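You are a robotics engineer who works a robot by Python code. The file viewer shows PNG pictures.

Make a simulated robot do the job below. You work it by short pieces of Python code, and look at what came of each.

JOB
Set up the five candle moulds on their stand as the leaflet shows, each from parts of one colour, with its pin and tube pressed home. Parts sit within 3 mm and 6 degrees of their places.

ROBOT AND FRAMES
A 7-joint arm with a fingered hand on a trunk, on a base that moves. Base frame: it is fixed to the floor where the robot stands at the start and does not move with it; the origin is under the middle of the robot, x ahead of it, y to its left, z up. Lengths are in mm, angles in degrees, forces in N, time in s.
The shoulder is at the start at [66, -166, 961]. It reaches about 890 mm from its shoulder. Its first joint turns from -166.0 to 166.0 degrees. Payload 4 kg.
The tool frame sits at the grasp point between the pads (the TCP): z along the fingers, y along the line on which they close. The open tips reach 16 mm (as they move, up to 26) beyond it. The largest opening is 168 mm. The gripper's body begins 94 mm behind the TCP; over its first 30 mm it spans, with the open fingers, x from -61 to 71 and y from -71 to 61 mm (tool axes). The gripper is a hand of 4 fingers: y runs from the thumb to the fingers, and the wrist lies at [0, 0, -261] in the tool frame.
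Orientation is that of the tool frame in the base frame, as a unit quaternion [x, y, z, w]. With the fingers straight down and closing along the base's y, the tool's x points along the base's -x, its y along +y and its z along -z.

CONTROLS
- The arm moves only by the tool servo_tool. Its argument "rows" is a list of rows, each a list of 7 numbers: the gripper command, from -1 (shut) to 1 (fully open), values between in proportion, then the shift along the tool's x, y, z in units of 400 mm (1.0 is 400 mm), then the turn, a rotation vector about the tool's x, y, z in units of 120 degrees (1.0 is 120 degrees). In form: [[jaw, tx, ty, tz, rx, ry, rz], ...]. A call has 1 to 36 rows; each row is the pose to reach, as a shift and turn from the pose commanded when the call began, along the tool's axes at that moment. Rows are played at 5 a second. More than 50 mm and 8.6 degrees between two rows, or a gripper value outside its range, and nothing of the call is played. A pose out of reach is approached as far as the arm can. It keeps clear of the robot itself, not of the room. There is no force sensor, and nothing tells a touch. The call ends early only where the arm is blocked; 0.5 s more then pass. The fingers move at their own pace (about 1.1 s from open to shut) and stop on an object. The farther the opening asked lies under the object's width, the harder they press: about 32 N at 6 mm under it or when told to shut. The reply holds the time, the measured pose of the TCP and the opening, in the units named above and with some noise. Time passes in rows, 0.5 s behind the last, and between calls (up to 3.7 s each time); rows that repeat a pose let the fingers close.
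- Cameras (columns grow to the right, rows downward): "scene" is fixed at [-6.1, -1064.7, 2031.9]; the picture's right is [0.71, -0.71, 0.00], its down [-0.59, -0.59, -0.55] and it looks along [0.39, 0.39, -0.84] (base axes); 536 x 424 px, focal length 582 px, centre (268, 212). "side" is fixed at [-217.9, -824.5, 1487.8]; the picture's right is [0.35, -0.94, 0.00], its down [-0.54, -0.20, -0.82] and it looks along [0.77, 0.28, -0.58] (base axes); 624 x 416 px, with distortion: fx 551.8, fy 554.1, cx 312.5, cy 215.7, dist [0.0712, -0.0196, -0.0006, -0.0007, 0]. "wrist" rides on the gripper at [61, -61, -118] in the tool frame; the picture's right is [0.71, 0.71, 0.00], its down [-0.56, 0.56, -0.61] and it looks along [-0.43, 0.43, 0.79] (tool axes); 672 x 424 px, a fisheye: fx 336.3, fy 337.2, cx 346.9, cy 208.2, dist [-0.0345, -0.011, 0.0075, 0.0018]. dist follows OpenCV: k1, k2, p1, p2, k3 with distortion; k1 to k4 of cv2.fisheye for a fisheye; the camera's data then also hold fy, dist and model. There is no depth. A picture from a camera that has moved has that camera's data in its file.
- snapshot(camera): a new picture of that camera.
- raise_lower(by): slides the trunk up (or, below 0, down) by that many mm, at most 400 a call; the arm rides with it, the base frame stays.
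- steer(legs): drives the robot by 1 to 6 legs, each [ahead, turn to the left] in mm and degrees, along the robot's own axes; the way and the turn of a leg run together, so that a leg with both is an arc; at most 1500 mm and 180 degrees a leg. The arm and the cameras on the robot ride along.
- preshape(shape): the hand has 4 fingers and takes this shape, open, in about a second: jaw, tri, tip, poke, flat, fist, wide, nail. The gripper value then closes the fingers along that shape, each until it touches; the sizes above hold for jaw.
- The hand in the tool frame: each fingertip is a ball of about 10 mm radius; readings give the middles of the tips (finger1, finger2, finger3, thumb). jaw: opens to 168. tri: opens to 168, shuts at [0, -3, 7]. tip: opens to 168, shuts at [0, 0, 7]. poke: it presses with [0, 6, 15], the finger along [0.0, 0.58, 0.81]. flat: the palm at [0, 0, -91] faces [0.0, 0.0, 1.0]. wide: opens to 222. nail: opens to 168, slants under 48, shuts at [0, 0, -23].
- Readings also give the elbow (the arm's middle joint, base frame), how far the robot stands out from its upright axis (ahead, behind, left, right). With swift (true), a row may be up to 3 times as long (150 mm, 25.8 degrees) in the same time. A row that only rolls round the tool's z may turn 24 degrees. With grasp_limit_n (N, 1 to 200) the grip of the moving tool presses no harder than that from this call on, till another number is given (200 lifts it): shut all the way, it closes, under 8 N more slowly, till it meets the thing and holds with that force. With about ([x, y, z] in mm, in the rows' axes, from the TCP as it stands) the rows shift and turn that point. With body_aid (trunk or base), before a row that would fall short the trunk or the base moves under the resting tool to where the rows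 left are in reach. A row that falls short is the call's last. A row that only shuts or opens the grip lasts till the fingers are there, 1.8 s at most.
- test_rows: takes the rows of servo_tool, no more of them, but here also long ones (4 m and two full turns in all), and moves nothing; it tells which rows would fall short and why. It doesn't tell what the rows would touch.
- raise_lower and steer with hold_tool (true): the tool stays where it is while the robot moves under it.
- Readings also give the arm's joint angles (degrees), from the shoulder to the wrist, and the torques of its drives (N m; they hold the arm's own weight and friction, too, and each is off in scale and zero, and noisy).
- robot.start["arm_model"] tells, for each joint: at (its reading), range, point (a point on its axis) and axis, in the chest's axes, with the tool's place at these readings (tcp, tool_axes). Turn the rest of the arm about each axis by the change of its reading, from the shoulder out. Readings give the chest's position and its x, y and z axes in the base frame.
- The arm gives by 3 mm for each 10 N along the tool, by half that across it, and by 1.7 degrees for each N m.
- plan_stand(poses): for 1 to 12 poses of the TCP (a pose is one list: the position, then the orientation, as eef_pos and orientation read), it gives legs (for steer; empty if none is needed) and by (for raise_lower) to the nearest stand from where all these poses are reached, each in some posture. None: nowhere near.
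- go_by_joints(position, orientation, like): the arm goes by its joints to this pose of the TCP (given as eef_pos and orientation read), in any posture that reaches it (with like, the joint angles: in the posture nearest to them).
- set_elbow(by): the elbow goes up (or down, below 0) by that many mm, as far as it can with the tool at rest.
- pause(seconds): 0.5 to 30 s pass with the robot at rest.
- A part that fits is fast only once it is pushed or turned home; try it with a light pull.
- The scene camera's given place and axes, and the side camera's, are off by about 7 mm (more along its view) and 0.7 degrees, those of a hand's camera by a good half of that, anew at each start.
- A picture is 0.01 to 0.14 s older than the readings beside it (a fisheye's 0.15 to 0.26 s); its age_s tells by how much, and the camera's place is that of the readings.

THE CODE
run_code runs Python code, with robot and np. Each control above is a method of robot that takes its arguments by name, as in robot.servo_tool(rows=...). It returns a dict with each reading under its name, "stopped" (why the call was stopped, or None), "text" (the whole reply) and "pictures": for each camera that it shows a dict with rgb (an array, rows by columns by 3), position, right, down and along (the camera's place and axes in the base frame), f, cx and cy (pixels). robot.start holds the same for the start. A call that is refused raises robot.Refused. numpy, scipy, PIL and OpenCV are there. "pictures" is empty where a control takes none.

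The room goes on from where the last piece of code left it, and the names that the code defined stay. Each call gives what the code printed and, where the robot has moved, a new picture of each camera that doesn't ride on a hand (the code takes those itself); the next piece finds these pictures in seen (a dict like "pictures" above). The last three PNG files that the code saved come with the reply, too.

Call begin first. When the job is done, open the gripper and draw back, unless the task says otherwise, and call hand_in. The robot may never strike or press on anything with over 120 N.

Request:
begin()

```text
The code runs in /workdir/runs/start0.
time: 0.0
eef_pos: [254.9, -291.8, 1076.8]
orientation: [-0.001, 1.0, 0.0, 0.0]
finger_gap: 168.1
shape: jaw
fingertips: [[93.4, -0.5, 6.7], [0.0, 92.8, 7.6], [-92.4, -0.1, 6.8], [-0.4, -93.0, 6.6]]
joint angles: [88.0, -42.9, -18.7, 108.6, -36.5, 90.0, -98.5]
joint torques: [-0.23, 0.78, -4.25, -6.91, 0.06, 0.07, 0.13]
elbow: [29.1, -132.0, 1300.8]
trunk travel left (down, up): [-525.0, 65.0]
robot x, y, heading: [2.3, 0.7, -0.0]
stands out: [359.0, 255.0, 267.0, 396.0]
chest position: [-0.5, 0.2, 1041.1]
chest axes: [[1.0, 0.0, 0.0], [0.0, 1.0, 0.0001], [0.0, -0.0001, 1.0]]
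at 0 s; pictures: scene, side
```

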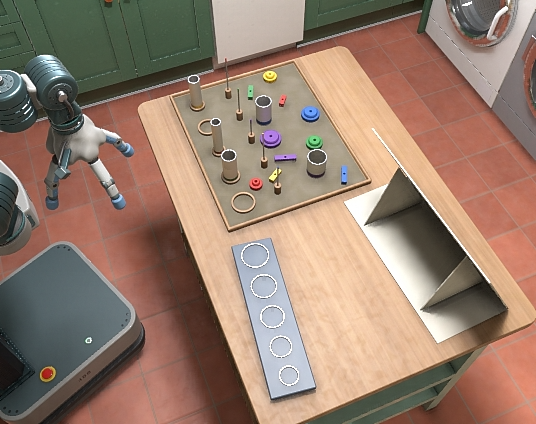

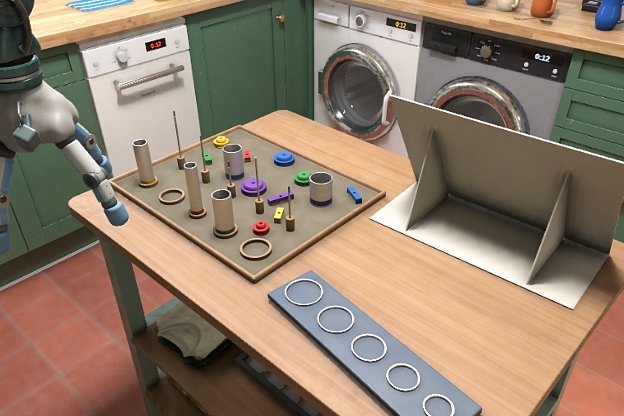

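```python
import numpy as np, cv2, json, os
from PIL import Image
print(os.getcwd())
st=robot.start
for k,v in st.items():
    if k not in('pictures','text'): print(k, v)
for c,p in st['pictures'].items():
    print(c,{k:v for k,v in p.items() if k!='rgb'})
r=robot.snapshot(camera='wrist')
print(r['text'])
p=r['pictures']['wrist']
print({k:v for k,v in p.items() if k!='rgb'})
Image.fromarray(p['rgb']).save('w0.png')
Image.fromarray(st['pictures']['scene']['rgb']).resize((1608,1272),Image.LANCZOS).save('sc0.png')
Image.fromarray(st['pictures']['side']['rgb']).resize((1872,1248),Image.LANCZOS).save('si0.png')
```

```text
/workdir/runs/start0
stopped None
time 0.0
eef_pos [254.9, -291.8, 1076.8]
orientation [-0.001, 1.0, 0.0, 0.0]
finger_gap 168.1
shape jaw
fingertips [[93.4, -0.5, 6.7], [0.0, 92.8, 7.6], [-92.4, -0.1, 6.8], [-0.4, -93.0, 6.6]]
joint angles [88.0, -42.9, -18.7, 108.6, -36.5, 90.0, -98.5]
joint torques [-0.23, 0.78, -4.25, -6.91, 0.06, 0.07, 0.13]
elbow [29.1, -132.0, 1300.8]
trunk travel left (down, up) [-525.0, 65.0]
robot x, y, heading [2.3, 0.7, -0.0]
stands out [359.0, 255.0, 267.0, 396.0]
chest position [-0.5, 0.2, 1041.1]
chest axes [[1.0, 0.0, 0.0], [0.0, 1.0, 0.0001], [0.0, -0.0001, 1.0]]
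arm_model {'at': [87.95, -42.93, -18.68, 108.64, -36.54, 90.04, -98.47], 'range': [[-164.0, 164.0], [-135.0, 135.0], [-84.0, 118.0], [2.0, 147.0], [-84.0, 84.0], [-115.0, 115.0], [-172.0, 172.0]], 'point': [[60.0, 0.0, -159.7], [66.0, -165.8, -79.7], [66.0, -165.8, 0.1], [30.7, -130.5, 260.0], [180.2, -280.1, 296.1], [254.2, -291.1, 296.2], [254.2, -291.2, 226.2]], 'axis': [[0.0, -0.0001, -1.0], [0.0, -0.0001, -1.0], [0.7074, 0.7069, -0.0001], [0.7074, 0.7069, -0.0001], [0.0005, -0.0006, -1.0], [0.1474, 0.9891, -0.0005], [-0.0002, -0.0005, -1.0]], 'slides': [False, False, False, False, False, False, False], 'tcp': [254.2, -291.3, 35.4], 'tool_axes': [[-1.0, 0.0001, 0.0002], [0.0001, 1.0, -0.0005], [-0.0002, -0.0005, -1.0]]}
scene {'position': array([   -6.1, -1064.7,  2031.9]), 'right': array([ 0.7072, -0.707 ,  0.    ]), 'down': array([-0.5904, -0.5905, -0.5502]), 'along': array([ 0.389 ,  0.3891, -0.8351]), 'f': 582.5, 'cx': 268.0, 'cy': 212.0, 'age_s': 0.086}
wrist {'position': array([ 192.3, -353. , 1195. ]), 'right': array([-0.7079,  0.7063, -0.0013]), 'down': array([0.557 , 0.5594, 0.6139]), 'along': array([ 0.4343,  0.4339, -0.7894]), 'f': 336.3, 'cx': 346.9, 'cy': 208.2, 'fy': 337.2, 'dist': array([-0.0345, -0.011 ,  0.0075,  0.0018]), 'model': 'fisheye', 'age_s': 0.197}
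side {'position': array([-217.9, -824.5, 1487.8]), 'right': array([ 0.3457, -0.9384,  0.    ]), 'down': array([-0.5421, -0.1997, -0.8162]), 'along': array([ 0.7659,  0.2822, -0.5777]), 'f': 551.8, 'cx': 312.5, 'cy': 215.7, 'fy': 554.1, 'dist': array([ 0.0712, -0.0196, -0.0006, -0.0007,  0.    ]), 'model': 'radial', 'age_s': 0.091}
taken
{'position': array([ 192.3, -353. , 1195. ]), 'right': array([-0.7079,  0.7063, -0.0013]), 'down': array([0.557 , 0.5594, 0.6139]), 'along': array([ 0.4343,  0.4339, -0.7894]), 'f': 336.3, 'cx': 346.9, 'cy': 208.2, 'fy': 337.2, 'dist': array([-0.0345, -0.011 ,  0.0075,  0.0018]), 'model': 'fisheye', 'age_s': 0.197}
at 0 s; pictures: w0.png, sc0.png, si0.png
```

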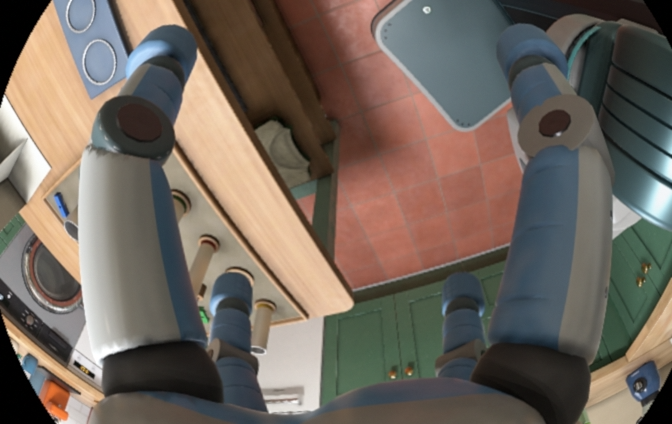

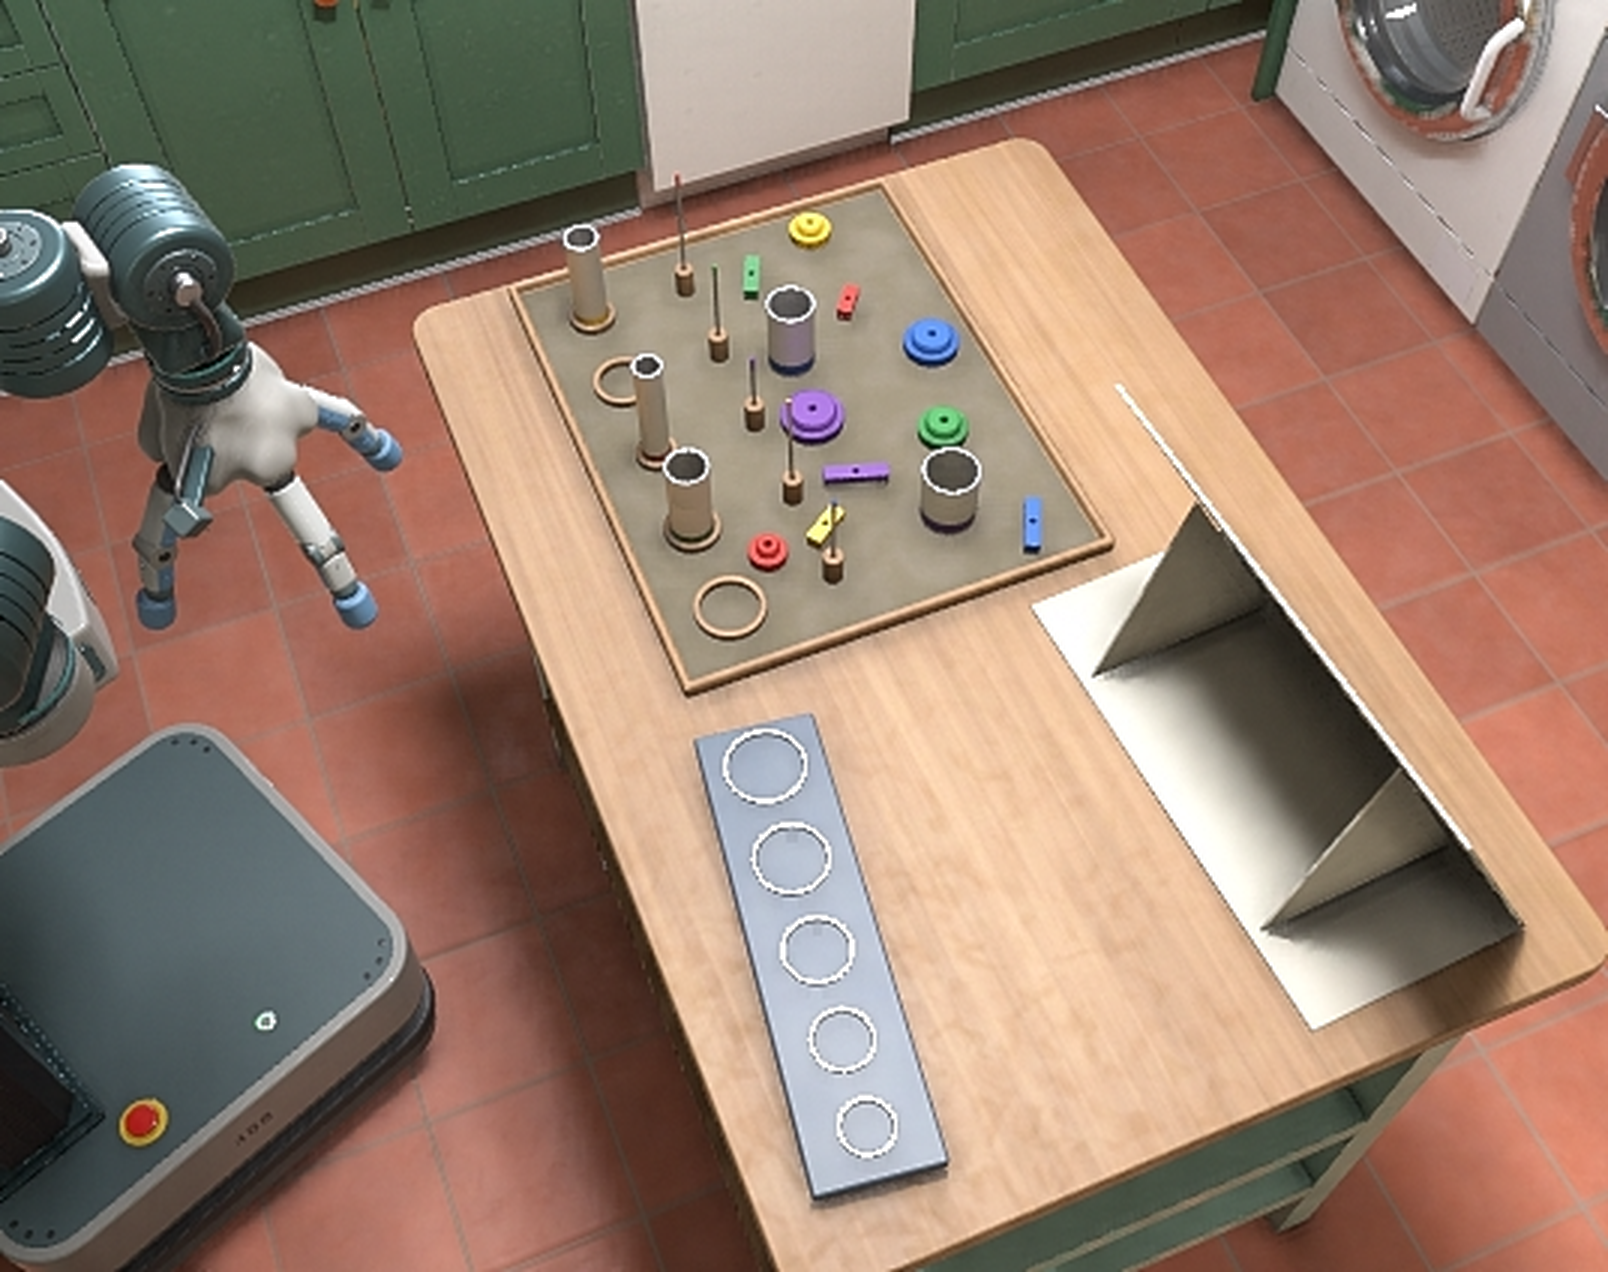

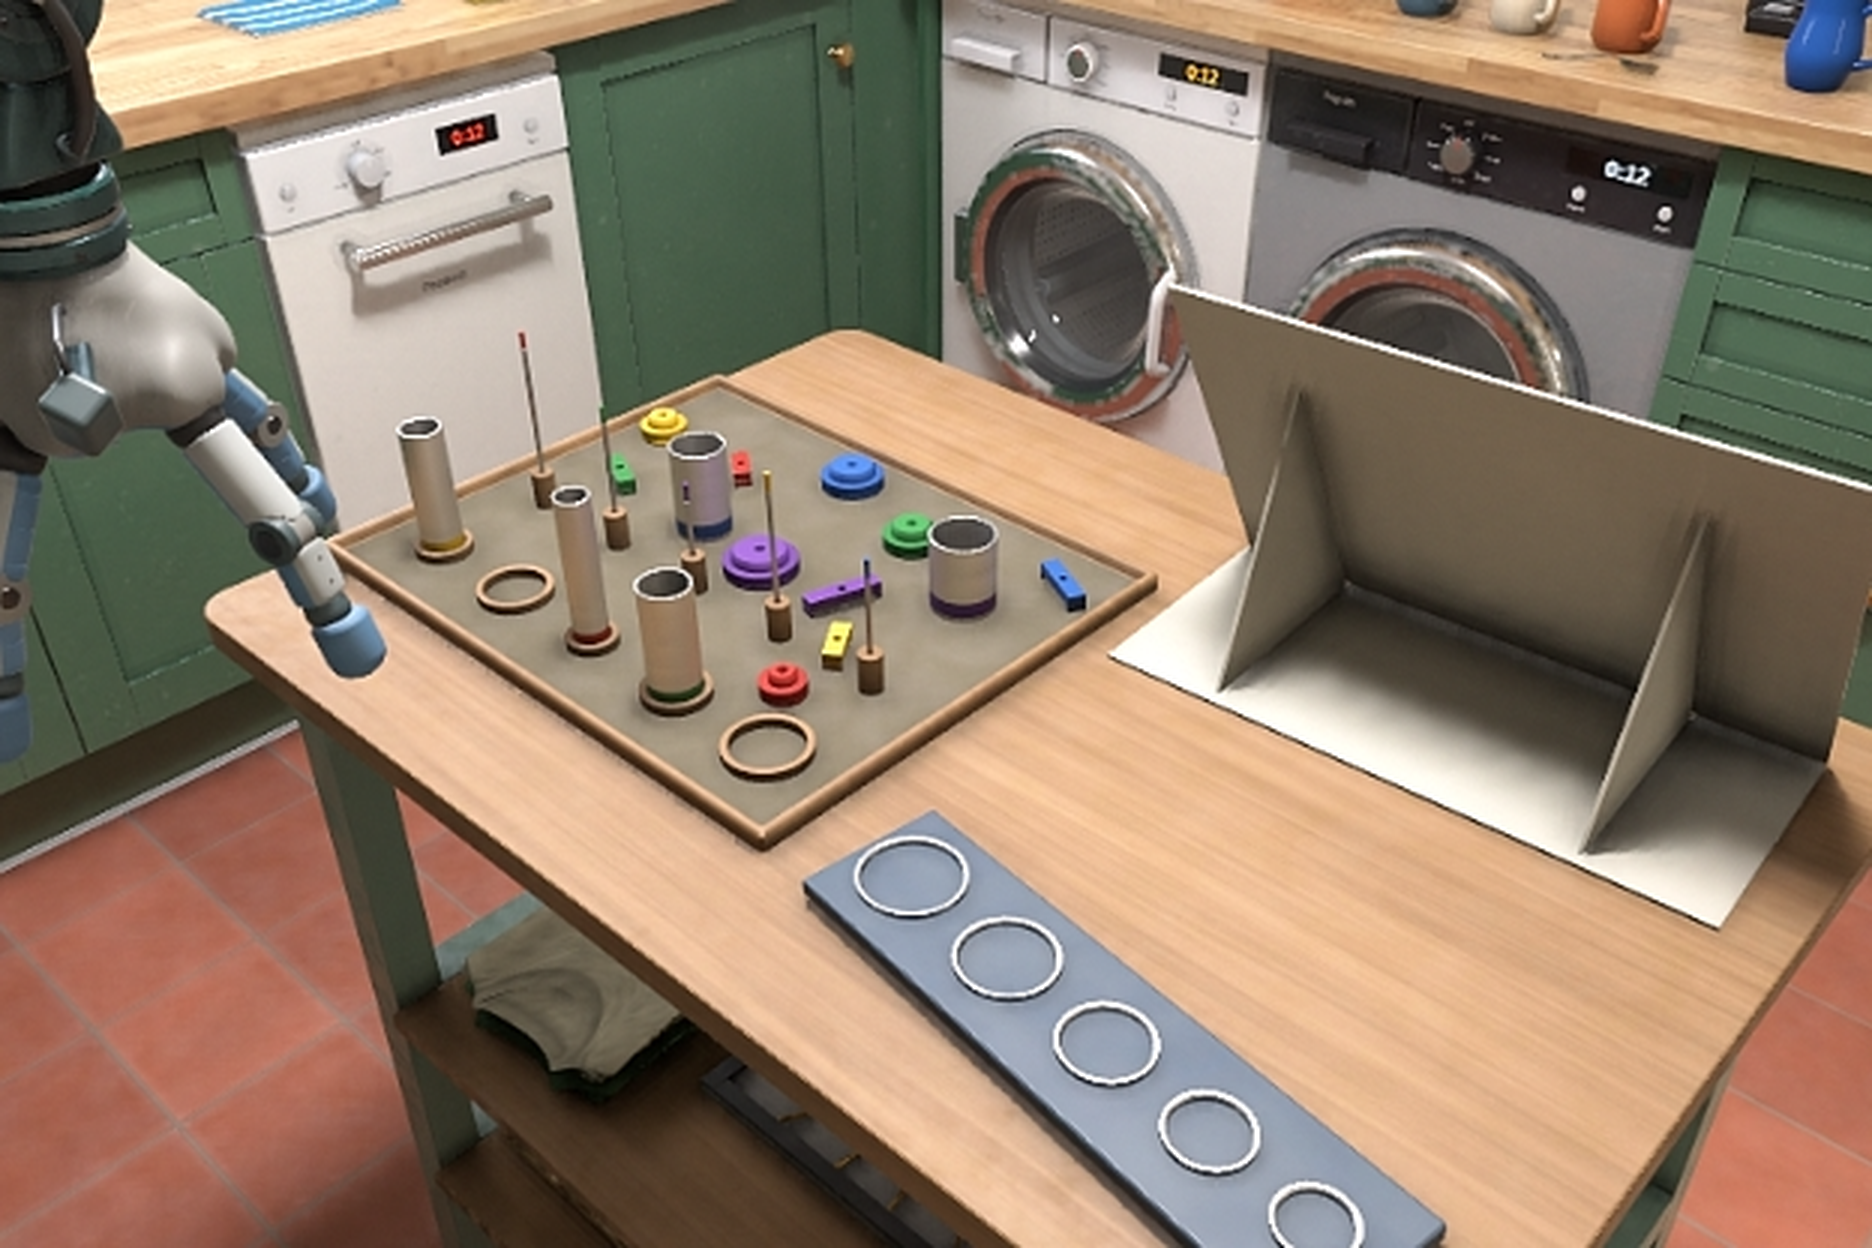

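```python
from scipy.spatial.transform import Rotation as Rot
from scipy.optimize import least_squares
np.set_printoptions(precision=2,suppress=True,linewidth=160)
def camR(p): return np.array([p['right'],p['down'],p['along']],float)
def proj(p,X):
    X=np.atleast_2d(np.array(X,float)); c=(X-p['position'])@camR(p).T
    m=p.get('model'); fy=p.get('fy',p['f'])
    if m=='fisheye':
        r=np.hypot(c[:,0],c[:,1]); th=np.arctan2(r,c[:,2]); k=p['dist']
        td=th*(1+k[0]*th**2+k[1]*th**4+k[2]*th**6+k[3]*th**8)
        s=td/np.maximum(r,1e-9); x=c[:,0]*s; y=c[:,1]*s
    else:
        x=c[:,0]/c[:,2]; y=c[:,1]/c[:,2]
        if m=='radial':
            k1,k2,p1,p2,k3=p['dist']; r2=x*x+y*y; g=1+k1*r2+k2*r2**2+k3*r2**3
            x,y=x*g+2*p1*x*y+p2*(r2+2*x*x), y*g+p1*(r2+2*y*y)+2*p2*x*y
    return np.stack([x*p['f']+p['cx'],y*fy+p['cy']],1)
def ray(p,uv):
    u,v=uv; m=p.get('model'); fy=p.get('fy',p['f'])
    x=(u-p['cx'])/p['f']; y=(v-p['cy'])/fy
    if m=='fisheye':
        td=np.hypot(x,y); k=p['dist']; th=td
        for _ in range(20):
            th=th-(th*(1+k[0]*th**2+k[1]*th**4+k[2]*th**6+k[3]*th**8)-td)/(1+3*k[0]*th**2+5*k[1]*th**4+7*k[2]*th**6+9*k[3]*th**8)
        s=np.sin(th)/max(td,1e-9); d=np.array([x*s,y*s,np.cos(th)])
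    else:
        if m=='radial':
            K=np.eye(3); q=cv2.undistortPoints(np.array([[[x,y]]],float),K,np.array(p['dist'],float))[0,0]; x,y=q
        d=np.array([x,y,1.]); d/=np.linalg.norm(d)
    return camR(p).T@d
def onz(p,uv,z):
    d=ray(p,uv); return p['position']+d*(z-p['position'][2])/d[2]
def tri(obs):
    A=np.zeros((3,3));b=np.zeros(3)
    for p,uv in obs:
        d=ray(p,uv); d/=np.linalg.norm(d); M=np.eye(3)-np.outer(d,d); A+=M; b+=M@p['position']
    X=np.linalg.solve(A,b)
    return X,[np.round(proj(p,X)[0]-np.array(uv),1).tolist() for p,uv in obs]
SC0=st['pictures']['scene'];SI0=st['pictures']['side']
def t3(a,b): return tri([(SC0,(np.array(a)+.5)/3-.5),(SI0,(np.array(b)+.5)/3-.5)])
pts={'board foot near L':((1033,605),(1110,655)),'board foot near R':((1315,1029),(1719,927)),'board foot far R':((1522,927),(1828,762)),
'board top L':((1119,386),(1170,287)),
'tray near R':((689,690),(764,841)),'tray far R':((1111,543),(1155,580)),'tray far L':((884,187),(720,378)),'tray near L':((511,289),(330,541)),
'stand1':((765,766),(911,876)),'stand2':((791,858),(1007,957)),'stand3':((817,949),(1106,1042)),'stand4':((843,1039),(1209,1131)),'stand5':((867,1126),(1316,1222)),
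'ytube top':((581,237),(420,428)),'rtube top':((647,365),(571,495)),'gtube top':((686,465),(664,583)),'btube top':((790,303),(698,444)),'ptube top':((951,469),(963,533)),
'ybase':((810,222),(663,415)),'bbase':((931,330),(853,463)),'gbase':((943,419),(911,522)),'pbase':((812,408),(759,548)),'rbase':((768,544),(783,670)),
'rpin top':((678,177),(521,334)),'gpin top':((715,265),(603,407)),'ppin top':((752,359),(686,483)),'ypin top':((789,399),(767,473)),'bpin top':((834,502),(867,561)),
'gbar':((751,272),(621,470)),'rbar':((848,299),(740,463)),'pbar':((856,470),(842,588)),'ybar':((825,523),(837,639)),'bbar':((1032,520),(1063,578)),
'ring empty':((730,606),(767,745)),'table corner near L':((420,318),(212,605)),'table corner far L':((1030,143),(850,333))}
for k,(a,b) in pts.items(): print(k,*t3(a,b))
```

```text
board foot near L [ 728.36 -605.97  800.23] [[0.1, 0.2], [-0.2, -0.2]]
board foot near R [  585.73 -1001.99   804.49] [[0.3, 0.8], [-1.0, -0.8]]
board foot far R [  758.36 -1065.27   811.47] [[0.4, 0.9], [-1.0, -0.7]]
board top L [ 762.56 -620.23 1065.01] [[-0.2, -0.2], [0.3, 0.2]]
tray near R [ 462.   -460.25  802.01] [[-0.2, -0.2], [0.3, 0.2]]
tray far R [ 819.51 -614.98  810.42] [[0.2, 0.2], [-0.3, -0.2]]
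tray far L [ 999.41 -167.9   815.68] [[-0.8, -0.6], [1.0, 0.5]]
tray near L [642.89 -14.61 816.7 ] [[-0.5, -0.3], [0.8, 0.3]]
stand1 [ 451.74 -561.12  814.42] [[-0.2, -0.2], [0.3, 0.2]]
stand2 [ 409.01 -634.18  815.31] [[-0.0, -0.0], [0.0, 0.0]]
stand3 [ 369.89 -701.5   814.98] [[0.1, 0.1], [-0.2, -0.1]]
stand4 [ 333.74 -764.09  814.21] [[0.1, 0.3], [-0.4, -0.3]]
stand5 [ 299.25 -821.65  816.23] [[0.2, 0.6], [-0.8, -0.7]]
ytube top [681.08 -87.56 907.56] [[-0.6, -0.4], [0.8, 0.3]]
rtube top [ 610.35 -257.11  923.86] [[-0.5, -0.4], [0.7, 0.3]]
gtube top [ 574.99 -341.95  894.51] [[-0.3, -0.3], [0.5, 0.2]]
btube top [ 775.97 -262.7   880.52] [[-0.1, -0.1], [0.2, 0.1]]
ptube top [ 746.27 -488.15  866.22] [[-0.0, -0.0], [0.0, 0.0]]
ybase [ 905.47 -158.64  823.29] [[-0.3, -0.2], [0.4, 0.2]]
bbase [ 881.99 -343.73  825.53] [[0.2, 0.2], [-0.3, -0.2]]
gbase [ 809.84 -423.72  825.94] [[-0.2, -0.1], [0.2, 0.1]]
pbase [ 736.65 -329.35  824.33] [[-0.4, -0.3], [0.5, 0.3]]
rbase [ 602.29 -410.25  822.96] [[-0.3, -0.2], [0.4, 0.2]]
rpin top [ 764.75 -129.67  952.71] [[-0.8, -0.6], [1.1, 0.5]]
gpin top [ 732.73 -211.7   922.84] [[-0.4, -0.3], [0.5, 0.2]]
ppin top [ 695.35 -296.36  895.75] [[-0.4, -0.3], [0.6, 0.3]]
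ypin top [ 659.44 -379.36  939.21] [[-0.3, -0.2], [0.4, 0.2]]
bpin top [ 627.23 -463.85  907.46] [[-0.2, -0.2], [0.3, 0.2]]
gbar [ 823.76 -160.74  813.35] [[0.0, 0.1], [-0.1, -0.0]]
rbar [ 862.07 -252.68  817.03] [[-0.4, -0.3], [0.6, 0.3]]
pbar [ 717.08 -404.75  817.85] [[-0.2, -0.1], [0.2, 0.1]]
ybar [ 655.72 -426.79  817.81] [[-0.1, -0.1], [0.2, 0.1]]
bbar [ 783.99 -553.62  819.82] [[0.1, 0.1], [-0.1, -0.1]]
ring empty [ 541.5  -425.82  807.73] [[-0.3, -0.3], [0.5, 0.2]]
table corner near L [568.99  39.27 791.98] [[-0.6, -0.3], [0.9, 0.3]]
table corner far L [1169.82 -220.01  796.57] [[0.1, 0.2], [-0.2, -0.1]]
at 0 s; pictures: none, as the robot has not moved
```

```python
def s3(a,z): return onz(SC0,(np.array(a)+.5)/3-.5,z)
def d3(a,z): return onz(SI0,(np.array(a)+.5)/3-.5,z)
for k,a,z in [('near edge a',(420,345),800),('near edge b',(775,1270),800),('right edge a',(900,1270),800),('right edge b',(1590,972),800),('far edge a',(1050,155),800),('far edge b',(1600,925),800),('left edge a',(440,303),800),('left edge b',(1010,140),800),
 ('washer foot a',(1275,95),0),('washer foot b',(1475,322),0),('washer foot c',(1608,478),0),('cab foot a',(240,325),0),('cab foot b',(1260,38),0),
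 ('img corner br',(1608,1272),0),('img corner bl',(0,1272),0),('base front L',(195,725),300),('base front R',(410,960),300)]:
    print(k,s3(a,z))
# top-down mosaic of the floor
def topdown(p,z,x0,x1,y0,y1,res):
    xs=np.arange(x1,x0,-res); ys=np.arange(y1,y0,-res)
    Xg,Yg=np.meshgrid(xs,ys,indexing='ij')
    P=np.stack([Xg.ravel(),Yg.ravel(),np.full(Xg.size,z)],1)
    uv=proj(p,P).reshape(Xg.shape+(2,)).astype(np.float32)
    return cv2.remap(p['rgb'],uv[...,0],uv[...,1],cv2.INTER_CUBIC)
Image.fromarray(topdown(SC0,800,0,1300,-1300,200,1.25)).save('td.png')
help(robot.plan_stand)
```

```text
near edge a [543.98   2.05 800.  ]
near edge b [ 188.02 -841.59  800.  ]
right edge a [ 248.26 -901.82  800.  ]
right edge b [  771.23 -1119.31   800.  ]
far edge a [1167.49 -248.32  800.  ]
far edge b [  810.17 -1104.43   800.  ]
left edge a [591.56  31.67 800.  ]
left edge b [1155.47 -204.06  800.  ]
washer foot a [2325.09  103.75    0.  ]
washer foot b [2110.41 -444.92   -0.  ]
washer foot c [1980.89 -759.41    0.  ]
cab foot a [726.73 929.28   0.  ]
cab foot b [2431.25  215.8     0.  ]
img corner br [  974.35 -1359.86     0.  ]
img corner bl [-303.15  -82.72    0.  ]
base front L [219.53 152.03 300.  ]
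base front R [ 215.79 -251.69  300.  ]
Help on function call in module __main__:

call(**given)
at 0 s; pictures: td.png
```

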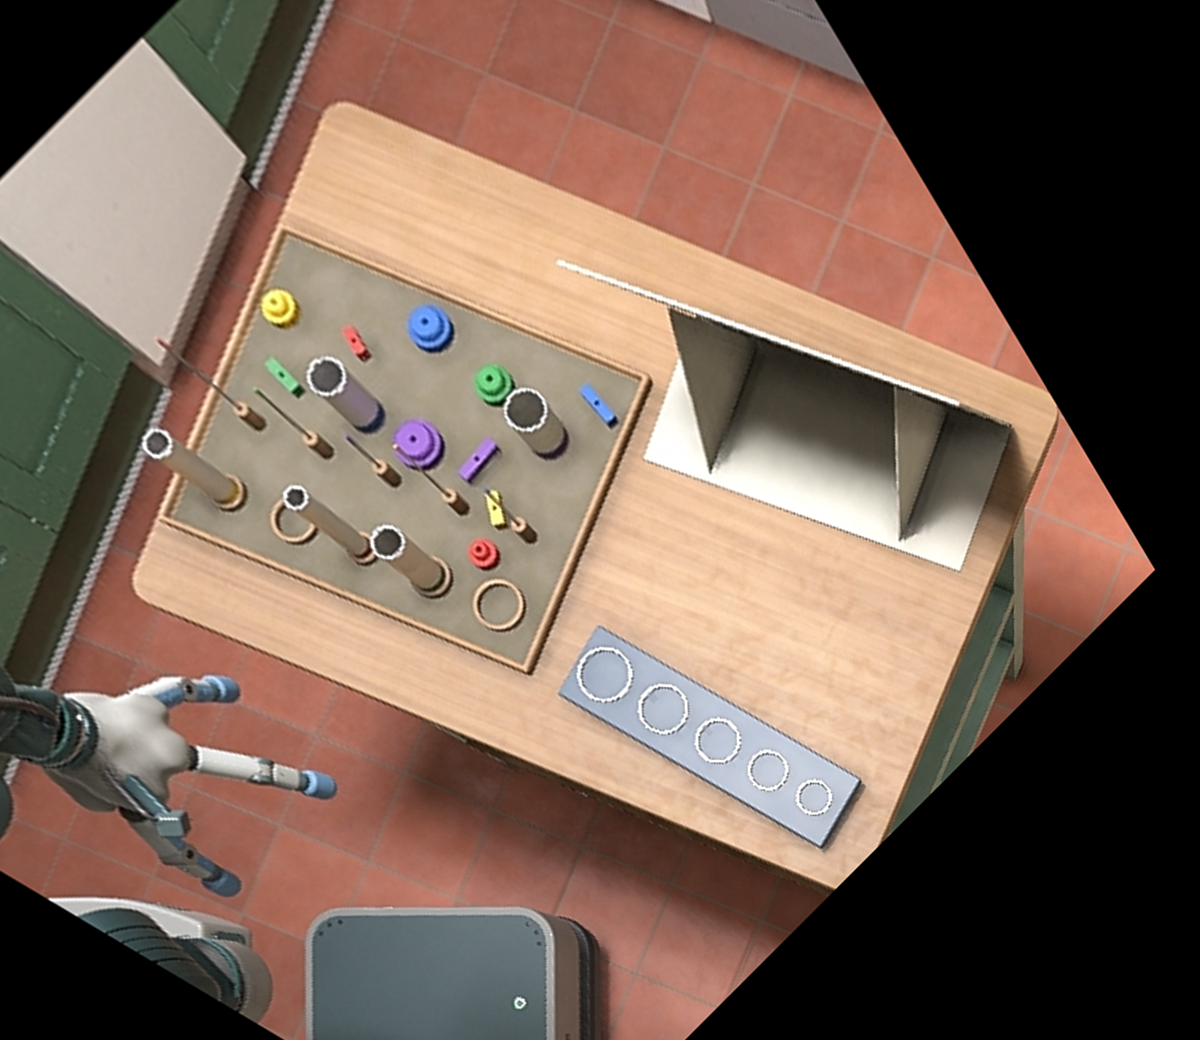

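```python
LAST={'r':robot.start}
JAW={'v':1.0}
def upd(r):
    if 'eef_pos' in r: LAST['r']=r
    return r
def pose(r=None):
    r=r or LAST['r']; return np.array(r['eef_pos'],float),Rot.from_quat(r['orientation'])
def brief(r=None):
    r=r or LAST['r']
    p,R=pose(r)
    print('t',r['time'],'pos',p,'z',R.as_matrix()[:,2],'y',R.as_matrix()[:,1],'gap',r['finger_gap'],'J',r['joint angles'],'base',r['robot x, y, heading'],'trunk',r['trunk travel left (down, up)'],'stopped',r['stopped'])
def mkrows(p0,R0,p1,R1,jaw,step=40,astep=7.5,hold=0):
    d=R0.inv().apply(np.array(p1)-p0); rv=(R0.inv()*R1).as_rotvec()
    n=max(1,int(np.ceil(max(np.linalg.norm(d)/step,np.degrees(np.linalg.norm(rv))/astep))))
    rows=[[jaw,*(d*i/n/400),*(np.degrees(rv)*i/n/120)] for i in range(1,n+1)]
    rows+= [rows[-1]]*hold
    return [[float(x) for x in r] for r in rows]
def snap(name=None,scale=1,cam='wrist'):
    r=robot.snapshot(camera=cam); p=r['pictures'][cam]
    if name:
        im=Image.fromarray(p['rgb'])
        if scale!=1: im=im.resize((int(im.width*scale),int(im.height*scale)),Image.LANCZOS)
        im.save(name)
    return p
def roll(deg):
    n=int(np.ceil(abs(deg)/20))
    return upd(robot.servo_tool(rows=[[JAW['v'],0,0,0,0,0,deg*i/n/120] for i in range(1,n+1)]))
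ims=[]
for a in (90,70,70):
    r=roll(a); brief(); 
    ims.append(snap())
print(r['text']); print(r.keys(), r['pictures'].keys())
Image.fromarray(np.vstack([i['rgb'] for i in ims])).save('a.png')
print(robot.snapshot(camera='wrist').keys())
```

```text
t 1.6 pos [ 253.6 -290.9 1076.6] z [ 0.  0. -1.] y [ 1.   -0.01  0.  ] gap 168.1 J [83.0, -47.9, -23.4, 112.4, 3.2, 91.0, -37.8] base [2.3, 0.7, -0.0] trunk [-525.0, 65.0] stopped None
t 2.8 pos [ 253.9 -291.4 1076.4] z [ 0. -0. -1.] y [ 0.34 -0.94  0.  ] gap 168.1 J [73.2, -31.5, -27.3, 115.4, 1.3, 91.8, 27.2] base [2.3, 0.7, -0.0] trunk [-525.0, 65.0] stopped None
t 4.1 pos [ 253.9 -291.1 1076.6] z [ 0.01 -0.   -1.  ] y [-0.77 -0.64 -0.  ] gap 168.1 J [61.6, -11.3, -30.0, 117.1, 3.8, 92.6, 86.2] base [2.3, 0.7, -0.0] trunk [-525.0, 65.0] stopped None
time: 4.1
eef_pos: [253.9, -291.1, 1076.6]
orientation: [0.905, -0.426, 0.003, -0.001]
finger_gap: 168.1
shape: jaw
fingertips: [[93.4, -0.5, 6.7], [0.0, 92.8, 7.6], [-92.4, -0.1, 6.8], [-0.4, -93.0, 6.6]]
joint angles: [61.6, -11.3, -30.0, 117.1, 3.8, 92.6, 86.2]
joint torques: [-0.16, 0.46, -2.26, -6.8, -0.04, 0.01, 0.02]
elbow: [76.3, -68.7, 1284.8]
joints allow a turn about the tool's z of: [100.0, -320.0]
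trunk travel left (down, up): [-525.0, 65.0]
robot x, y, heading: [2.3, 0.7, -0.0]
stands out: [368.0, 255.0, 267.0, 378.0]
chest position: [-0.6, -0.5, 1042.7]
chest axes: [[1.0, 0.0, 0.0002], [0.0, 1.0, 0.0001], [-0.0002, -0.0001, 1.0]]
dict_keys(['stopped', 'text', 'time', 'eef_pos', 'orientation', 'finger_gap', 'shape', 'fingertips', 'joint angles', 'joint torques', 'elbow', "joints allow a turn about the tool's z of", 'trunk travel left (down, up)', 'robot x, y, heading', 'stands out', 'chest position', 'chest axes', 'pictures']) dict_keys([])
dict_keys(['stopped', 'text', 'taken', 'pictures'])
at 4 s; pictures: scene, side, a.png
```

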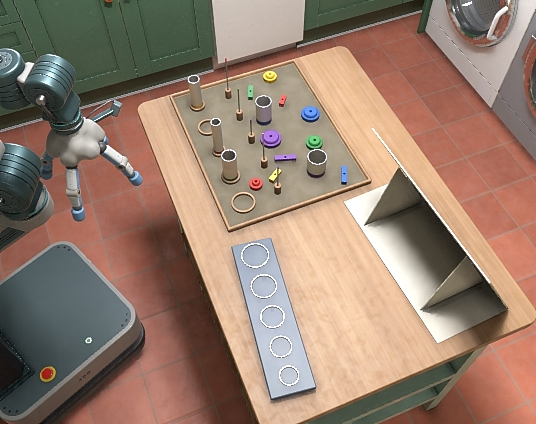

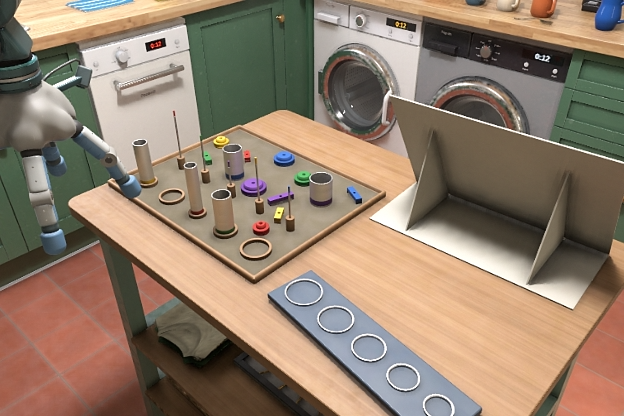

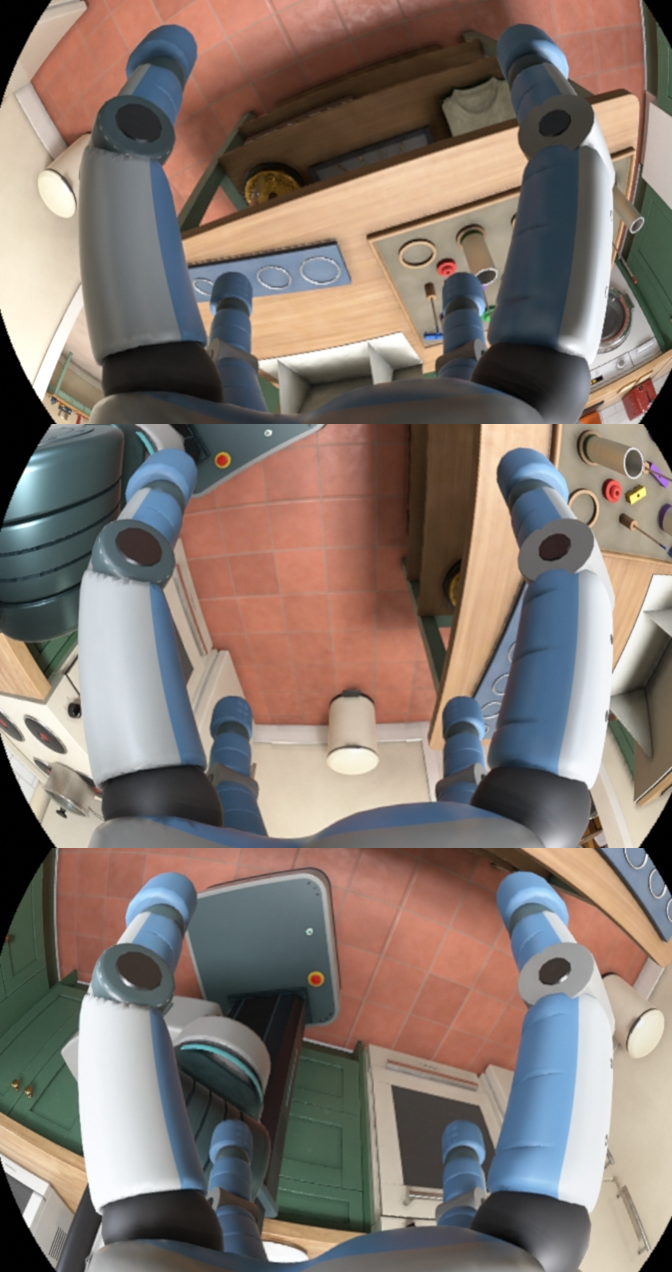

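```python
TA=np.radians(-22.8); U=np.array([np.cos(TA),np.sin(TA),0]); V=np.array([-np.sin(TA),np.cos(TA),0])
def uvz(X): X=np.array(X,float); return np.array([X[0]*U[0]+X[1]*U[1],X[0]*V[0]+X[1]*V[1],X[2] if len(X)>2 else 0])
def W(u,v,z): return u*U+v*V+np.array([0,0,z])
def topuv(p,z,u0,u1,v0,v1,res,grid=None):
    us=np.arange(u1,u0,-res); vs=np.arange(v1,v0,-res)
    Ug,Vg=np.meshgrid(us,vs,indexing='ij')
    P=Ug.ravel()[:,None]*U+Vg.ravel()[:,None]*V+np.array([0,0,z])
    uv=proj(p,P); c=(P-p['position'])@camR(p).T
    uv[c[:,2]<0.2*np.linalg.norm(c,axis=1)]=-10
    uv=uv.reshape(Ug.shape+(2,)).astype(np.float32)
    im=cv2.remap(p['rgb'],uv[...,0],uv[...,1],cv2.INTER_CUBIC)
    if grid:
        for u in np.arange(np.ceil(u0/grid)*grid,u1,grid):
            y=int(round((u1-u)/res)); cv2.line(im,(0,y),(im.shape[1],y),(0,255,255),1); cv2.putText(im,'u%d'%u,(2,y-2),0,0.4,(255,255,0),1)
        for v in np.arange(np.ceil(v0/grid)*grid,v1,grid):
            x=int(round((v1-v)/res)); cv2.line(im,(x,0),(x,im.shape[0]),(0,255,255),1); cv2.putText(im,'v%d'%v,(x+2,12),0,0.4,(255,255,0),1)
    return im
Image.fromarray(np.hstack([topuv(i,0,-1200,2300,-2300,1300,6,500) for i in ims])).save('a.png')
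```

```text
at 4 s; pictures: a.png
```

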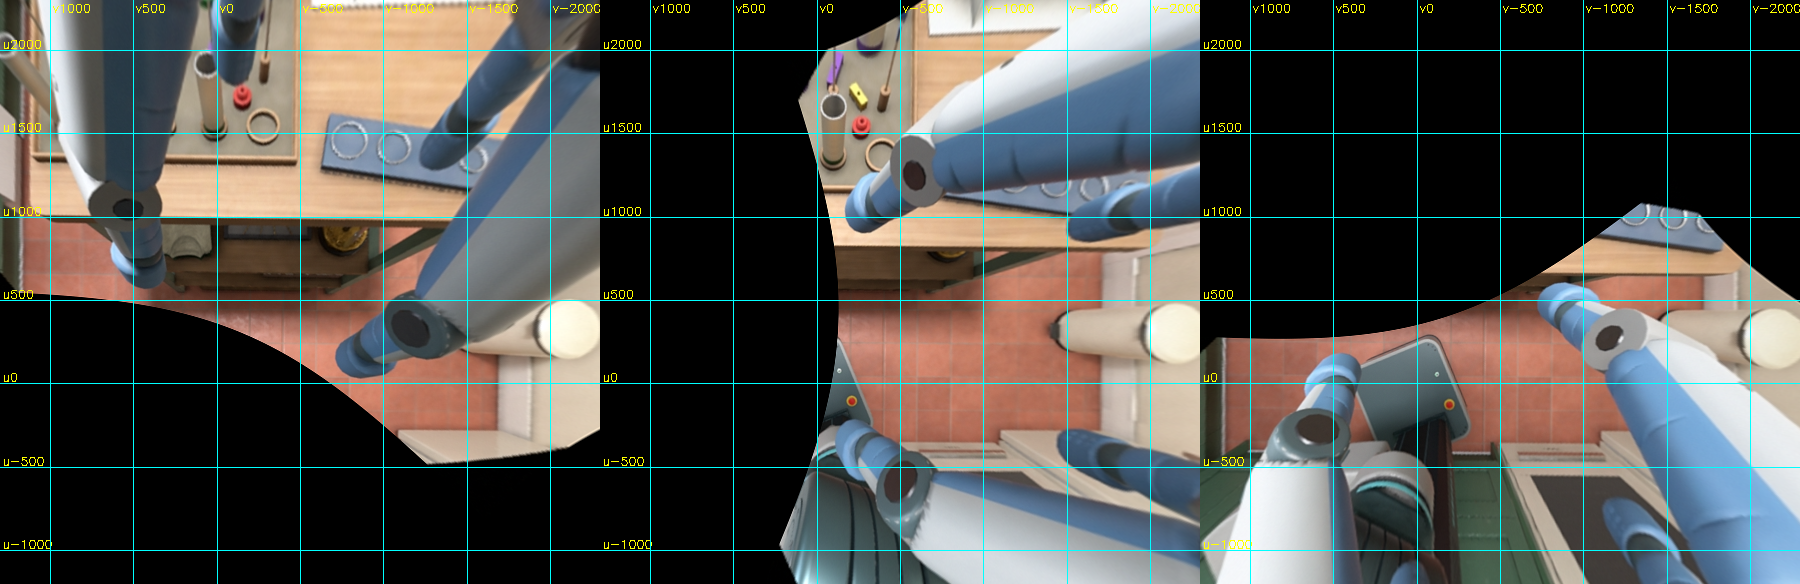

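```python
def Rdown(az):
    # tool straight down; az = azimuth (deg, base frame) of the tool's y axis
    a=np.radians(az); y=np.array([np.cos(a),np.sin(a),0]); z=np.array([0,0,-1.]); x=np.cross(y,z)
    return Rot.from_matrix(np.stack([x,y,z],1))
def move(p1,R1=None,jaw=None,step=40,astep=7.5,hold=0,**kw):
    p0,R0=pose()
    if R1 is None: R1=R0
    if jaw is not None: JAW['v']=jaw
    rows=mkrows(p0,R0,p1,R1,JAW['v'],step,astep,hold)
    if len(rows)>36:
        Rm=R0*Rot.from_rotvec((R0.inv()*R1).as_rotvec()/2)
        r=move((p0+np.array(p1))/2,Rm,None,step,astep,0,**kw)
        if r['stopped']: return r
        return move(p1,R1,None,step,astep,hold,**kw)
    r=upd(robot.servo_tool(rows=rows,**kw))
    if r['stopped']: print('STOPPED',r['stopped'])
    return r
def baseuv(r=None):
    r=r or LAST['r']; x,y,h=r['robot x, y, heading']; q=uvz([x,y,0]); return np.array([q[0],q[1],h-np.degrees(TA)])
r=upd(robot.raise_lower(by=55)); brief()
r=move([300,-60,1150],Rdown(45)); brief(); print(r['stands out'],r['elbow'])
```

```text
t 5.3 pos [ 254.7 -291.6 1131.4] z [ 0.01 -0.   -1.  ] y [-0.77 -0.64 -0.  ] gap 168.1 J [61.9, -11.6, -29.8, 116.8, 3.2, 92.8, 86.6] base [2.3, 0.7, -0.0] trunk [-580.0, 10.0] stopped None
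t 10.2 pos [ 282.5 -146.  1142. ] z [ 0.01  0.   -1.  ] y [-0.35  0.94 -0.  ] gap 168.1 J [-15.4, 79.9, -26.0, 114.6, 21.5, 91.3, 163.7] base [2.3, 0.7, -0.0] trunk [-592.0, -3.0] stopped None
[384.0, 255.0, 267.0, 267.0] [183.0, 118.5, 1359.1]
at 10 s; pictures: scene, side
```

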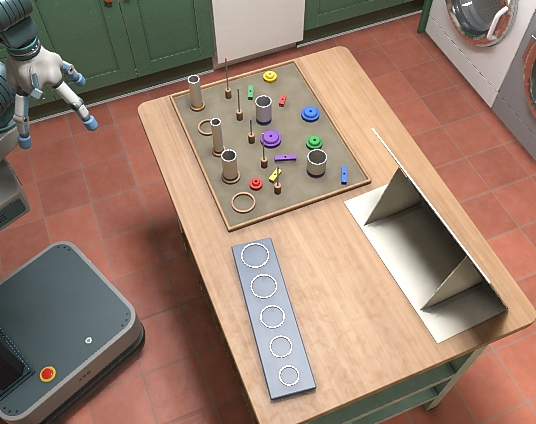

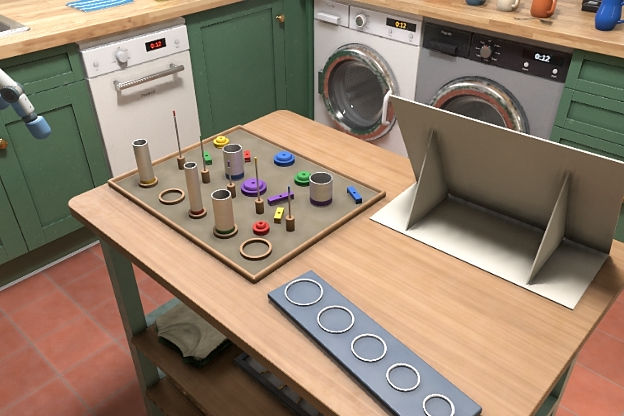

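```python
print(r['text']); print(r.keys())
r=roll(-200); brief(); print(r['stands out'],r['elbow'])
print(r['text'])
```

```text
time: 10.2
eef_pos: [282.5, -146.0, 1142.0]
orientation: [-0.176, 0.984, 0.0, 0.005]
finger_gap: 168.1
shape: jaw
fingertips: [[93.4, -0.5, 6.7], [0.0, 92.8, 7.6], [-92.4, -0.1, 6.8], [-0.4, -93.0, 6.6]]
joint angles: [-15.4, 79.9, -26.0, 114.6, 21.5, 91.3, 163.7]
joint torques: [-0.46, 0.64, -3.06, -6.7, 0.11, -0.07, 0.16]
elbow: [183.0, 118.5, 1359.1]
out of reach, approached as far as the arm can: row 16 (row 16: joint 7 at its end (1 is at the shoulder); short by 9.0 mm and 7.0 degrees)
joints allow a turn about the tool's z of: [50.0, -140.0]
trunk travel left (down, up): [-592.0, -3.0]
robot x, y, heading: [2.3, 0.7, -0.0]
stands out: [384.0, 255.0, 267.0, 267.0]
chest position: [1.4, 0.2, 1107.2]
chest axes: [[1.0, 0.0, 0.0], [0.0, 1.0, 0.0], [0.0, 0.0, 1.0]]
dict_keys(['stopped', 'text', 'time', 'eef_pos', 'orientation', 'finger_gap', 'shape', 'fingertips', 'joint angles', 'joint torques', 'elbow', 'out of reach, approached as far as the arm can', "joints allow a turn about the tool's z of", 'trunk travel left (down, up)', 'robot x, y, heading', 'stands out', 'chest position', 'chest axes', 'pictures'])
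t 12.6 pos [ 282.9 -145.2 1145.5] z [ 0.01  0.   -1.  ] y [ 0.03 -1.    0.  ] gap 168.1 J [1.3, 65.5, -36.9, 120.9, 4.5, 95.9, 17.2] base [2.3, 0.7, -0.0] trunk [-593.0, -3.0] stopped stopped in row 10: the arm was blocked (arm near the robot's body); the commanded pose is now the measured one
[388.0, 255.0, 267.0, 267.0] [172.9, 116.5, 1340.6]
time: 12.6
eef_pos: [282.9, -145.2, 1145.5]
orientation: [1.0, 0.013, 0.005, 0.0]
finger_gap: 168.1
shape: jaw
fingertips: [[93.4, -0.5, 6.7], [0.0, 92.8, 7.6], [-92.4, -0.1, 6.8], [-0.4, -93.0, 6.6]]
joint angles: [1.3, 65.5, -36.9, 120.9, 4.5, 95.9, 17.2]
joint torques: [0.14, 0.32, -0.46, -7.0, 0.13, 0.1, 0.06]
elbow: [172.9, 116.5, 1340.6]
joints allow a turn about the tool's z of: [210.0, 0.0]
trunk travel left (down, up): [-593.0, -3.0]
robot x, y, heading: [2.3, 0.7, -0.0]
stands out: [388.0, 255.0, 267.0, 267.0]
chest position: [1.5, 0.6, 1107.2]
chest axes: [[1.0, 0.0, -0.0001], [0.0, 1.0, -0.0004], [0.0001, 0.0004, 1.0]]
stopped in row 10: the arm was blocked (arm near the robot's body); the commanded pose is now the measured one
at 13 s; pictures: scene, side
```

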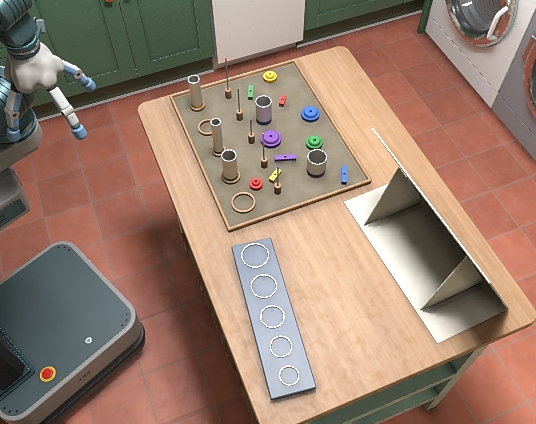

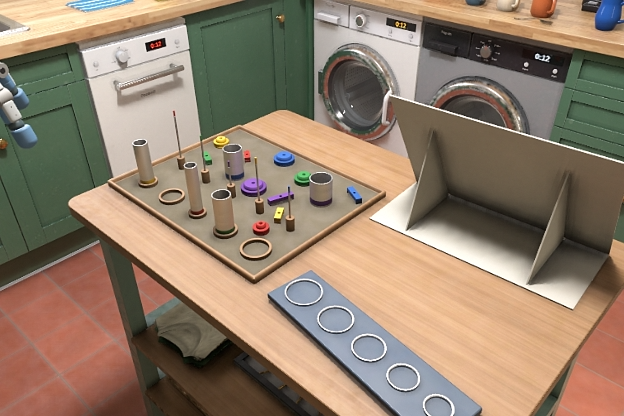

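```python
OOR='out of reach, approached as far as the arm can'
def brief(r=None):
    r=r or LAST['r']
    p,R=pose(r); y=R.as_matrix()[:,1]
    print('t',r['time'],'pos',p,'uvz',uvz(p),'z',R.as_matrix()[:,2],'az %.1f'%np.degrees(np.arctan2(y[1],y[0])),'gap',r['finger_gap'],'J',r['joint angles'],'baseuv',baseuv(r),'trunk',r['trunk travel left (down, up)'],'stopped',r['stopped'],r.get(OOR,''))
r=move([370,-110,1150],Rdown(-100)); brief(); print(r['stands out'],r['elbow'])
r=upd(robot.steer(legs=[[110,0]])); brief()
h=baseuv()[2]
r=upd(robot.steer(legs=[[0,-90-h]])); brief(); print(r['text'])
p=snap('a.png',1.5)
```

```text
t 14.6 pos [ 370.6 -110.2 1148.8] uvz [ 384.35   42.02 1148.8 ] z [ 0.  0. -1.] az -99.8 gap 168.1 J [-14.9, 60.0, -23.3, 111.3, 1.5, 92.2, 53.2] baseuv [ 1.85  1.54 22.8 ] trunk [-593.0, -3.0] stopped None 
[475.0, 255.0, 267.0, 267.0] [168.0, 93.7, 1363.9]
t 15.9 pos [ 478.3 -109.6 1148. ] uvz [ 483.4    84.31 1148.  ] z [ 0.  0. -1.] az -99.8 gap 168.1 J [-14.8, 60.1, -23.2, 111.4, 1.4, 92.0, 53.2] baseuv [99.96 43.75 22.7 ] trunk [-592.0, -2.0] stopped None 
t 20.9 pos [-135.  -297.2 1147.1] uvz [  -9.28 -326.29 1147.1 ] z [ 0. -0. -1.] az 147.2 gap 168.1 J [-14.7, 60.1, -23.3, 111.5, 1.3, 91.9, 53.2] baseuv [ 99.24  44.43 -90.1 ] trunk [-592.0, -2.0] stopped None 
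time: 20.9
eef_pos: [-135.0, -297.2, 1147.1]
orientation: [-0.479, 0.878, -0.001, 0.0]
finger_gap: 168.1
shape: jaw
fingertips: [[93.4, -0.5, 6.7], [0.0, 92.8, 7.6], [-92.4, -0.1, 6.8], [-0.4, -93.0, 6.6]]
joint angles: [-14.7, 60.1, -23.3, 111.5, 1.3, 91.9, 53.2]
joint torques: [-0.31, 1.2, -3.69, -6.99, 0.01, 0.1, 0.15]
elbow: [126.9, -192.4, 1367.9]
trunk travel left (down, up): [-592.0, -2.0]
robot x, y, heading: [108.7, 2.5, -112.9]
stands out: [475.0, 255.0, 267.0, 267.0]
chest position: [109.7, -1.0, 1108.7]
chest axes: [[-0.3887, -0.9214, -0.0001], [0.9214, -0.3887, 0.0], [0.0, -0.0001, 1.0]]
at 21 s; pictures: scene, side, a.png
```

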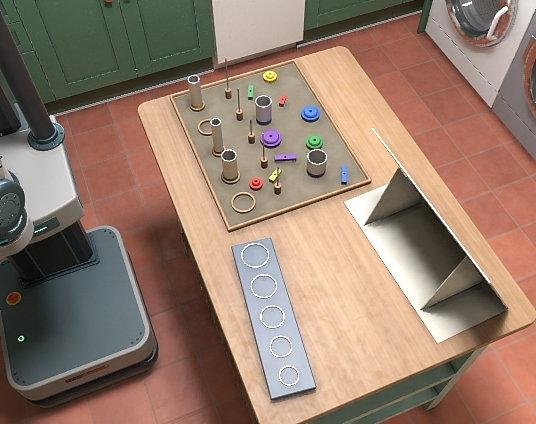

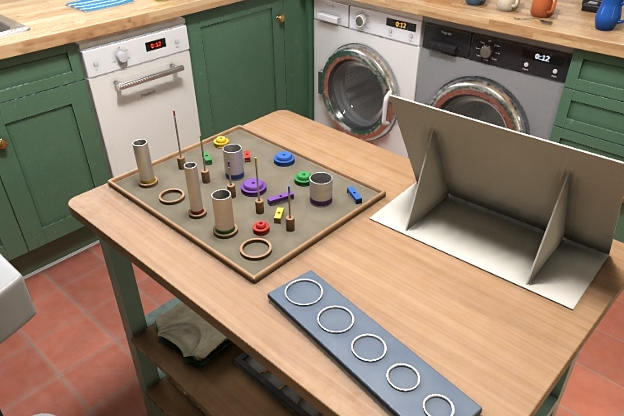

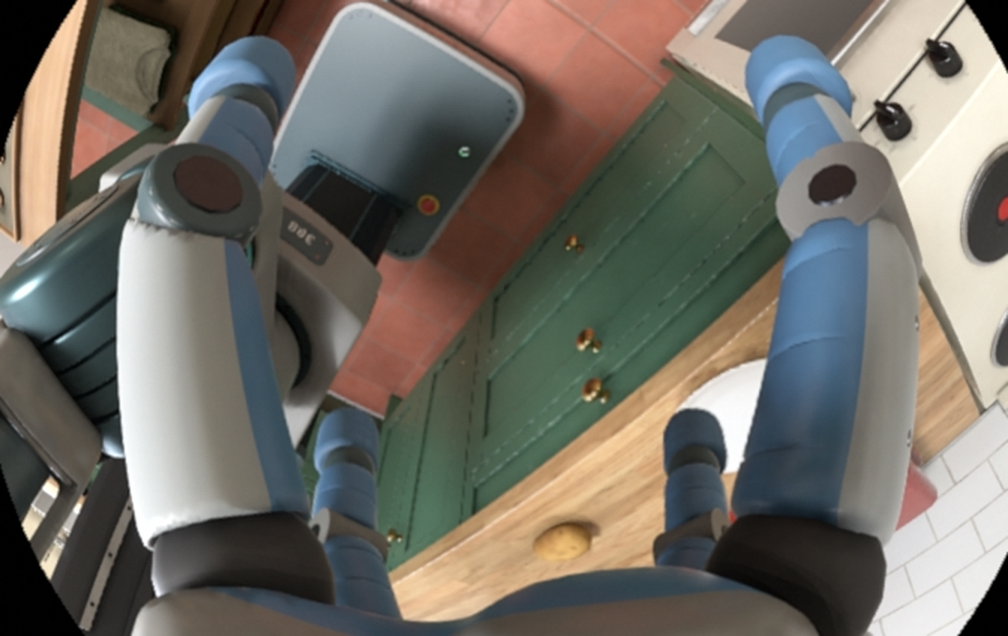

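```python
r=roll(-145); brief()
p0,R0=pose()
ax=R0.apply([.707,.707,0])
R1=Rot.from_rotvec(-ax*np.radians(45))*R0
print(R1.apply([-.43,.43,.79]),R1.apply([0,0,1]))
wr=p0+R0.apply([0,0,-261]); p1=wr+R1.apply([0,0,261]); print(uvz(p1))
```

```text
t 23.0 pos [-135.2 -298.2 1149.8] uvz [  -9.08 -327.29 1149.8 ] z [ 0.  0. -1.] az -67.6 gap 168.1 J [5.2, 28.6, -32.0, 116.9, -0.9, 95.2, -78.2] baseuv [ 99.24  44.43 -90.  ] trunk [-592.0, -2.0] stopped None 
[-0.38 -0.91 -0.13] [-0.27 -0.65 -0.71]
[  -8.56 -512.04 1225.71]
at 23 s; pictures: scene, side
```

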